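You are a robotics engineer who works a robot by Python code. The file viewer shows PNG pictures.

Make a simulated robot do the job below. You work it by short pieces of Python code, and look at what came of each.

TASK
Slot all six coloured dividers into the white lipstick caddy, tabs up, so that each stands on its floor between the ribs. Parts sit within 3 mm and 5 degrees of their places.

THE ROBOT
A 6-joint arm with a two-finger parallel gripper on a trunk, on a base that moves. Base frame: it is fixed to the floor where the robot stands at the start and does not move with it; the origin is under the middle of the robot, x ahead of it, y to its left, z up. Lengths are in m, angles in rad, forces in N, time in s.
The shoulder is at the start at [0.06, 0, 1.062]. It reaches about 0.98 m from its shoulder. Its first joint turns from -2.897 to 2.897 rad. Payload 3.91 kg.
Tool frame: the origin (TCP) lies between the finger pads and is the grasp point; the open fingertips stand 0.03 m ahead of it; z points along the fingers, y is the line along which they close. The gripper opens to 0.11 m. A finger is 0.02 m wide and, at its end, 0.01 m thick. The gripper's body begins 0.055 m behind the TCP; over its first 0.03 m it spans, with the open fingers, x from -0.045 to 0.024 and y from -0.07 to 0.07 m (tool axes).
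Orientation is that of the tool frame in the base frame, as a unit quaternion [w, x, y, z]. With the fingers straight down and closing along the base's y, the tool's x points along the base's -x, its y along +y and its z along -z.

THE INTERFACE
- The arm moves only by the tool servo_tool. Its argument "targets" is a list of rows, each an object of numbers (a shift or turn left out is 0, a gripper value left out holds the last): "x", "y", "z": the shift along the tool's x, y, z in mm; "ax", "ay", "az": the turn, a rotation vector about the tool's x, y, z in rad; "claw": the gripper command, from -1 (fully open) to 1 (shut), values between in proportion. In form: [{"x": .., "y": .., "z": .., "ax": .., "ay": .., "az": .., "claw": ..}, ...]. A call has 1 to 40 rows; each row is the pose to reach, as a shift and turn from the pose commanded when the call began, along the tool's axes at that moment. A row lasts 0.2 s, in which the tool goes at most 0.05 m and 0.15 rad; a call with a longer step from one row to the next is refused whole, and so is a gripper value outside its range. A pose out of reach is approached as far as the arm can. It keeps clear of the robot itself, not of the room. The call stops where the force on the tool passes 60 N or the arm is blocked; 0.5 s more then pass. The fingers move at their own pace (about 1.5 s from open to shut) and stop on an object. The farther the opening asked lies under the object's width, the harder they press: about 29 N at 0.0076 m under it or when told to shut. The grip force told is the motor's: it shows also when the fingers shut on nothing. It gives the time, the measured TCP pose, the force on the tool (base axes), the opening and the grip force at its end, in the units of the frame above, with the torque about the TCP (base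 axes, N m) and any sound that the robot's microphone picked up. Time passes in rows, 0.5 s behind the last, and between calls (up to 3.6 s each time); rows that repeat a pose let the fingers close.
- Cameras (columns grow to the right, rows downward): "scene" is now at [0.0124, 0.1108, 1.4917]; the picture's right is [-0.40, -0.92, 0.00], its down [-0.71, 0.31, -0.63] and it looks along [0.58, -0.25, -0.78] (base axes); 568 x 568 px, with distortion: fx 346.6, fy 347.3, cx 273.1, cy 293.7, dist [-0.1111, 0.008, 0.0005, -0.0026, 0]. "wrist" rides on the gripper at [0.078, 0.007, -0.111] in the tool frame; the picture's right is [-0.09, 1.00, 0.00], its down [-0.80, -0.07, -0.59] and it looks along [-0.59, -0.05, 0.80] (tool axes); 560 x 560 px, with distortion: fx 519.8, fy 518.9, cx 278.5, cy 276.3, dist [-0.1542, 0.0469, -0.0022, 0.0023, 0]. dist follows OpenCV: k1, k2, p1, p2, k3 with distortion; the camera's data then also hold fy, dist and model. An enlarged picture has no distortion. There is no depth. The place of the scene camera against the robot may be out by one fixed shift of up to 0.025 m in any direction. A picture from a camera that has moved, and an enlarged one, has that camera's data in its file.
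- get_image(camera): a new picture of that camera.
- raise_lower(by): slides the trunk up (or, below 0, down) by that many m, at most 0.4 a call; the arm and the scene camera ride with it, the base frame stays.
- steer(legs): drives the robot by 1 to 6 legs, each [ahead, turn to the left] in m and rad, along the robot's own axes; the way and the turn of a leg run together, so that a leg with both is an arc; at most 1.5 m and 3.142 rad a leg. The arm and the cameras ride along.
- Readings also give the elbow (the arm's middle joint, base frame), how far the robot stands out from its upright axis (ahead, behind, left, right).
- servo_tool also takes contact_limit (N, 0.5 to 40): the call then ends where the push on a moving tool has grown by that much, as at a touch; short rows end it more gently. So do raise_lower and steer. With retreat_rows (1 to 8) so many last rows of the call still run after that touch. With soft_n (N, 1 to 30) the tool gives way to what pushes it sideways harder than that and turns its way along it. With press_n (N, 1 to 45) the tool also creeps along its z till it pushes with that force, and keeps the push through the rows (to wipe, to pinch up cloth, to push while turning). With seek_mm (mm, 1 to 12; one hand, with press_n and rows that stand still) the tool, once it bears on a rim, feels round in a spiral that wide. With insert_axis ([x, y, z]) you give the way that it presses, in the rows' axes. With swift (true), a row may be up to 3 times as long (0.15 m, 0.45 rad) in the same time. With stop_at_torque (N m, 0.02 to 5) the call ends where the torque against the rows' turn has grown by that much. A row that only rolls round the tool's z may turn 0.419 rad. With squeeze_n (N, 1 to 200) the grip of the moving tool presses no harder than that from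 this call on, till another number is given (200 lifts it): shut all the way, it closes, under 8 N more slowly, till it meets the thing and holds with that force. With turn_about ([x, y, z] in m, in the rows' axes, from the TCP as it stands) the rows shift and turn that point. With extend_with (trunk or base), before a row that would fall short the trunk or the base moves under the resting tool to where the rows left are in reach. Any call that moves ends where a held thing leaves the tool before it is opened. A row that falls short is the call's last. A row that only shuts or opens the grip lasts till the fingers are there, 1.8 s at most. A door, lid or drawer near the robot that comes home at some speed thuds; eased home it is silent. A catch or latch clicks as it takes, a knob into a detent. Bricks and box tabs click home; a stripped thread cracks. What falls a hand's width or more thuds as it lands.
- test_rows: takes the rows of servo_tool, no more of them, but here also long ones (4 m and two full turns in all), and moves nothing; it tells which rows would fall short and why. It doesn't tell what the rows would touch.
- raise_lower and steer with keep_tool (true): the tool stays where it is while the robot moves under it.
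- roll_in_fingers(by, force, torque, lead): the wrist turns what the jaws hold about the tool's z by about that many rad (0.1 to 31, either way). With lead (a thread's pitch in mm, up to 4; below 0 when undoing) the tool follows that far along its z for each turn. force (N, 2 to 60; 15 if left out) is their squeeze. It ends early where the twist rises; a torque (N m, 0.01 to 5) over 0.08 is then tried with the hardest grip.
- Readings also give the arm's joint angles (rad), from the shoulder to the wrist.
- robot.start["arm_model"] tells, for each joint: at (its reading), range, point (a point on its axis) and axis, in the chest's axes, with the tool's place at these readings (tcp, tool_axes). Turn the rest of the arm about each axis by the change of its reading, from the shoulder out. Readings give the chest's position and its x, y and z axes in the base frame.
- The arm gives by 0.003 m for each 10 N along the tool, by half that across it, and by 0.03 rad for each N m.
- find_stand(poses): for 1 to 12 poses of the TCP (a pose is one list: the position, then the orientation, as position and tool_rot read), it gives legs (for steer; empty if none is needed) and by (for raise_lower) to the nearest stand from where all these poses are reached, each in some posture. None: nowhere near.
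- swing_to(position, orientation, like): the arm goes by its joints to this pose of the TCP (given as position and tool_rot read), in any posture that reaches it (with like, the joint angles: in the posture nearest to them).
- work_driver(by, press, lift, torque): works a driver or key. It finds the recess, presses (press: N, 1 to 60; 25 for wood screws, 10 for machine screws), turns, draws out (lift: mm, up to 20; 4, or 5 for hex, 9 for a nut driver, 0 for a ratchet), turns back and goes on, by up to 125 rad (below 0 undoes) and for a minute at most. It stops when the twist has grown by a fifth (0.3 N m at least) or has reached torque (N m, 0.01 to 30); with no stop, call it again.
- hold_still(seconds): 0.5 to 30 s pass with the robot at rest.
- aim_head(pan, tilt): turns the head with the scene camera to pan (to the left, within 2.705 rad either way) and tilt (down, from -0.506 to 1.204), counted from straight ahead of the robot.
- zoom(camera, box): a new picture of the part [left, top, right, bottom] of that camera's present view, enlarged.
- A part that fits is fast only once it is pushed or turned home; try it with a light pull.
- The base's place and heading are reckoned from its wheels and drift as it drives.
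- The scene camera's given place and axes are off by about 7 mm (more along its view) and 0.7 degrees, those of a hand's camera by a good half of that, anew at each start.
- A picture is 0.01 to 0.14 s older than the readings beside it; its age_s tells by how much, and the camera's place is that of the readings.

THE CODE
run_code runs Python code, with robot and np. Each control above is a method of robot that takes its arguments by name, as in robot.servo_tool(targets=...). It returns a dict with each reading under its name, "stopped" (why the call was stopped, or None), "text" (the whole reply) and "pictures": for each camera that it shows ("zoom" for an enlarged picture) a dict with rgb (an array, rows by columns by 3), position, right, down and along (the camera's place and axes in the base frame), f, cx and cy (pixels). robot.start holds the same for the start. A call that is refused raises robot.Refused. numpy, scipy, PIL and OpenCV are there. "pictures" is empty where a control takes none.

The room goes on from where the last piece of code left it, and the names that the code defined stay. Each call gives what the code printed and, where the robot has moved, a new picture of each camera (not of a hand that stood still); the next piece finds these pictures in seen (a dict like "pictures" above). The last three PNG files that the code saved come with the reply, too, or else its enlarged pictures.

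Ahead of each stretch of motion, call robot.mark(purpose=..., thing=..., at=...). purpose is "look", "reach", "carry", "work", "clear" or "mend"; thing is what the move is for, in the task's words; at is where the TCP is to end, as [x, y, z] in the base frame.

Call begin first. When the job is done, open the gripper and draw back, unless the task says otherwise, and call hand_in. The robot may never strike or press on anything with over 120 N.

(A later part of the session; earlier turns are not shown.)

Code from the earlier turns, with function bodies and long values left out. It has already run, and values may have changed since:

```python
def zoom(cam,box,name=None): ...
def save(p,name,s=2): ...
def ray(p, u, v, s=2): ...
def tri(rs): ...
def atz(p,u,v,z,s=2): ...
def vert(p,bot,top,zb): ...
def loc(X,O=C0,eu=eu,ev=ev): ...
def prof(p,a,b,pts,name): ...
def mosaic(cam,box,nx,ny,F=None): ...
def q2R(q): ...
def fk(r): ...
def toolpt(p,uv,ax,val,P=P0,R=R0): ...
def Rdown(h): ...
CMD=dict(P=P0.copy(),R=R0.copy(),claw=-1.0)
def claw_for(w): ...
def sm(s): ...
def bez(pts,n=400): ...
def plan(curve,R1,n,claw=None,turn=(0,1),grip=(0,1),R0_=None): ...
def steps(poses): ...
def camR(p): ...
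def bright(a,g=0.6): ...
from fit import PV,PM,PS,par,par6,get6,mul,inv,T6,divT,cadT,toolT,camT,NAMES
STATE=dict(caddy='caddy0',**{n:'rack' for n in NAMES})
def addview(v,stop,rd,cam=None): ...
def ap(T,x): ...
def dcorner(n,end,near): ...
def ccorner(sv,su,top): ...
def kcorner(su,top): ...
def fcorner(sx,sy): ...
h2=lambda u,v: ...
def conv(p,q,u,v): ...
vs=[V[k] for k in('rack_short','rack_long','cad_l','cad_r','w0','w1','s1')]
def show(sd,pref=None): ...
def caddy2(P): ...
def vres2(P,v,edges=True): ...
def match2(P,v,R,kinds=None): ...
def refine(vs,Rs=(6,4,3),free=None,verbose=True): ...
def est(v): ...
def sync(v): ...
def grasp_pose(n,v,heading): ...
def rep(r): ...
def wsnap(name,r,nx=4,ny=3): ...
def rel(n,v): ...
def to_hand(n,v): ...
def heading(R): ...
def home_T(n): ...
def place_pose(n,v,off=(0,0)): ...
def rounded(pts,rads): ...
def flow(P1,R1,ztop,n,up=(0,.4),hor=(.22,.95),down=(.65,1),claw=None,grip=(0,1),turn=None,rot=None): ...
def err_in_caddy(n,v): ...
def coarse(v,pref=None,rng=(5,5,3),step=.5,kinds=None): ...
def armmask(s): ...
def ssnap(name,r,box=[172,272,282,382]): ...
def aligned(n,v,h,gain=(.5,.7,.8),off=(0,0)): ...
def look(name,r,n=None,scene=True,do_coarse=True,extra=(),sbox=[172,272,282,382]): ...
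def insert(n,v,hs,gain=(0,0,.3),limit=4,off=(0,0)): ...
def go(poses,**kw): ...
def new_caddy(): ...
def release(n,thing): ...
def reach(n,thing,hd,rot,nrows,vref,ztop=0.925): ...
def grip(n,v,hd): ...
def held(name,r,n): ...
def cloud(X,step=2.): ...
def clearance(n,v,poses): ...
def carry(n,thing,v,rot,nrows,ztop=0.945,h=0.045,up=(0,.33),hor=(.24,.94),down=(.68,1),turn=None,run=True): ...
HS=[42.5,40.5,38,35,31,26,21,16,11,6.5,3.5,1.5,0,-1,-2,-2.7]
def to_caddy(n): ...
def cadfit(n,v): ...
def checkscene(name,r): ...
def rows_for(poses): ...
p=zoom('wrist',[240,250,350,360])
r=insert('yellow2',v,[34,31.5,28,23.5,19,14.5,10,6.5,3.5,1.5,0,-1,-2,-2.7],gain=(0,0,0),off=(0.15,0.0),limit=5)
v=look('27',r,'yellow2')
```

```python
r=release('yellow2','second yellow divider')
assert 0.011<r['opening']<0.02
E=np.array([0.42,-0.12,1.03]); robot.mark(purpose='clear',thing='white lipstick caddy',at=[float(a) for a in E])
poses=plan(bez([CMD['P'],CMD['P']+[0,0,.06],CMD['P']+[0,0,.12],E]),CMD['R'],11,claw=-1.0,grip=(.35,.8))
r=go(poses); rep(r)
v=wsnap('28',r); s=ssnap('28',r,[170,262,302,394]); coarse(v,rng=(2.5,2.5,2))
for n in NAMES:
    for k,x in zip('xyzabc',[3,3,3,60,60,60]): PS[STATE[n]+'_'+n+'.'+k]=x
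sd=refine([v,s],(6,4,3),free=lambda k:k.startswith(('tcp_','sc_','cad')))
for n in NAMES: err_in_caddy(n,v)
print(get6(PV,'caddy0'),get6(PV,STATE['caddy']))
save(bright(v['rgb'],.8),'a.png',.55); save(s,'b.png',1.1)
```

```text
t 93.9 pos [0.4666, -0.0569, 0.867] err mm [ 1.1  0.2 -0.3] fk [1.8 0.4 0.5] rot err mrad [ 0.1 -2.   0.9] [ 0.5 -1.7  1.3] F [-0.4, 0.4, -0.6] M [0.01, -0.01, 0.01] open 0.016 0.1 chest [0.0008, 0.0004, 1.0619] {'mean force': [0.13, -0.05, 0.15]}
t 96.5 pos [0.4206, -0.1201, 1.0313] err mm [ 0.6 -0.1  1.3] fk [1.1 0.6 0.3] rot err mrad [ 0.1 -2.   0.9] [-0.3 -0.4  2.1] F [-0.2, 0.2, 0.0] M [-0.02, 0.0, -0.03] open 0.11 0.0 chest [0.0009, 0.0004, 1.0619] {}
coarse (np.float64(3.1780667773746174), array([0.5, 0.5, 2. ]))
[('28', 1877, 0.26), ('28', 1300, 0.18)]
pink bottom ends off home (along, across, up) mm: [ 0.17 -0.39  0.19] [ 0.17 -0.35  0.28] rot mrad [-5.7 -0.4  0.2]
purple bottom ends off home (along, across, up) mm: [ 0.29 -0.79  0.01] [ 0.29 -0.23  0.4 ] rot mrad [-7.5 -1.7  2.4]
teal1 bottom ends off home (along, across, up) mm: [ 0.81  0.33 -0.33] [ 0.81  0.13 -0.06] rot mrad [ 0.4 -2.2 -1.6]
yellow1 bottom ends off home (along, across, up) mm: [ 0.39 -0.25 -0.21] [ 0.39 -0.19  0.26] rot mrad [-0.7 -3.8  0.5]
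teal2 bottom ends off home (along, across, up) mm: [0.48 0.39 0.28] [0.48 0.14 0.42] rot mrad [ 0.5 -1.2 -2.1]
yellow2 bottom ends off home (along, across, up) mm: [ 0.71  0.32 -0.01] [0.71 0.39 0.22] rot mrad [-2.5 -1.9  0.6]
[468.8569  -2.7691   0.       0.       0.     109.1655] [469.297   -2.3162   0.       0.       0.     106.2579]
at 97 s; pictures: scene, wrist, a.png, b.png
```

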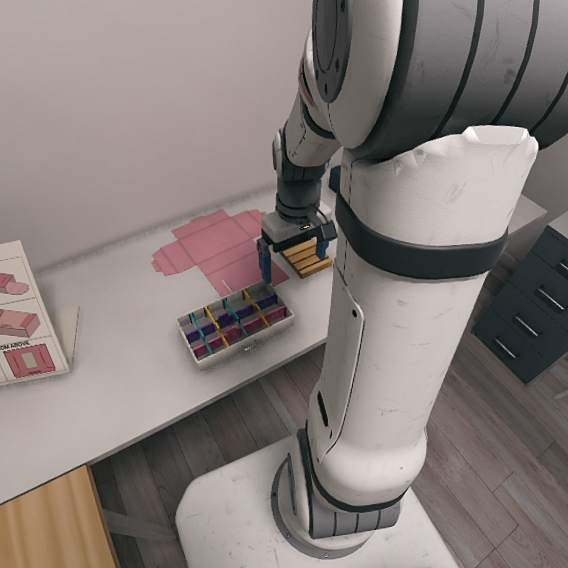

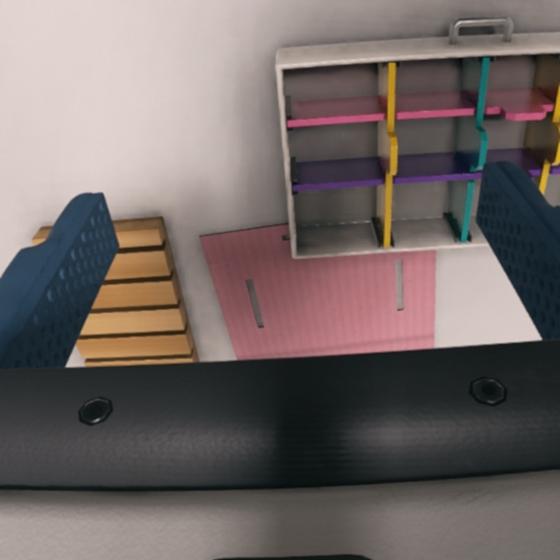

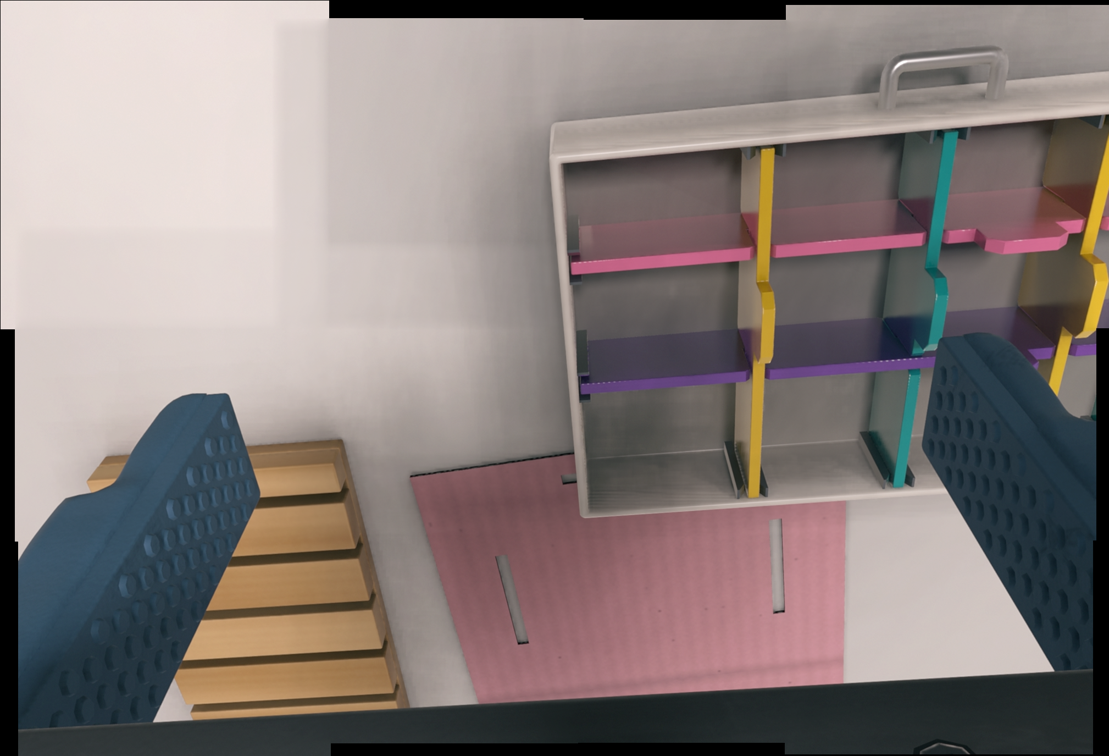

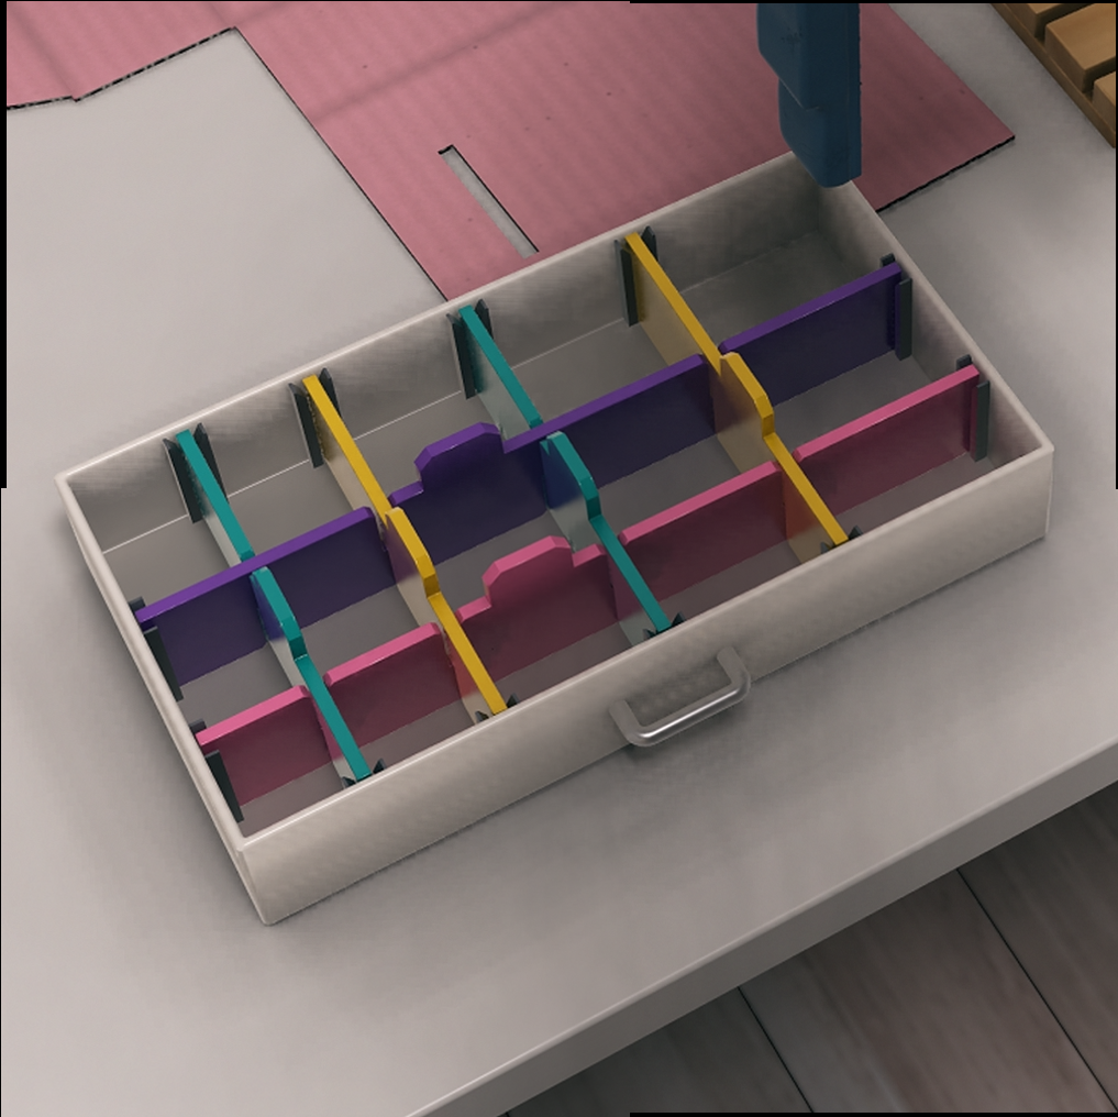

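Request:
hand_in()

```text
Handed in.
```

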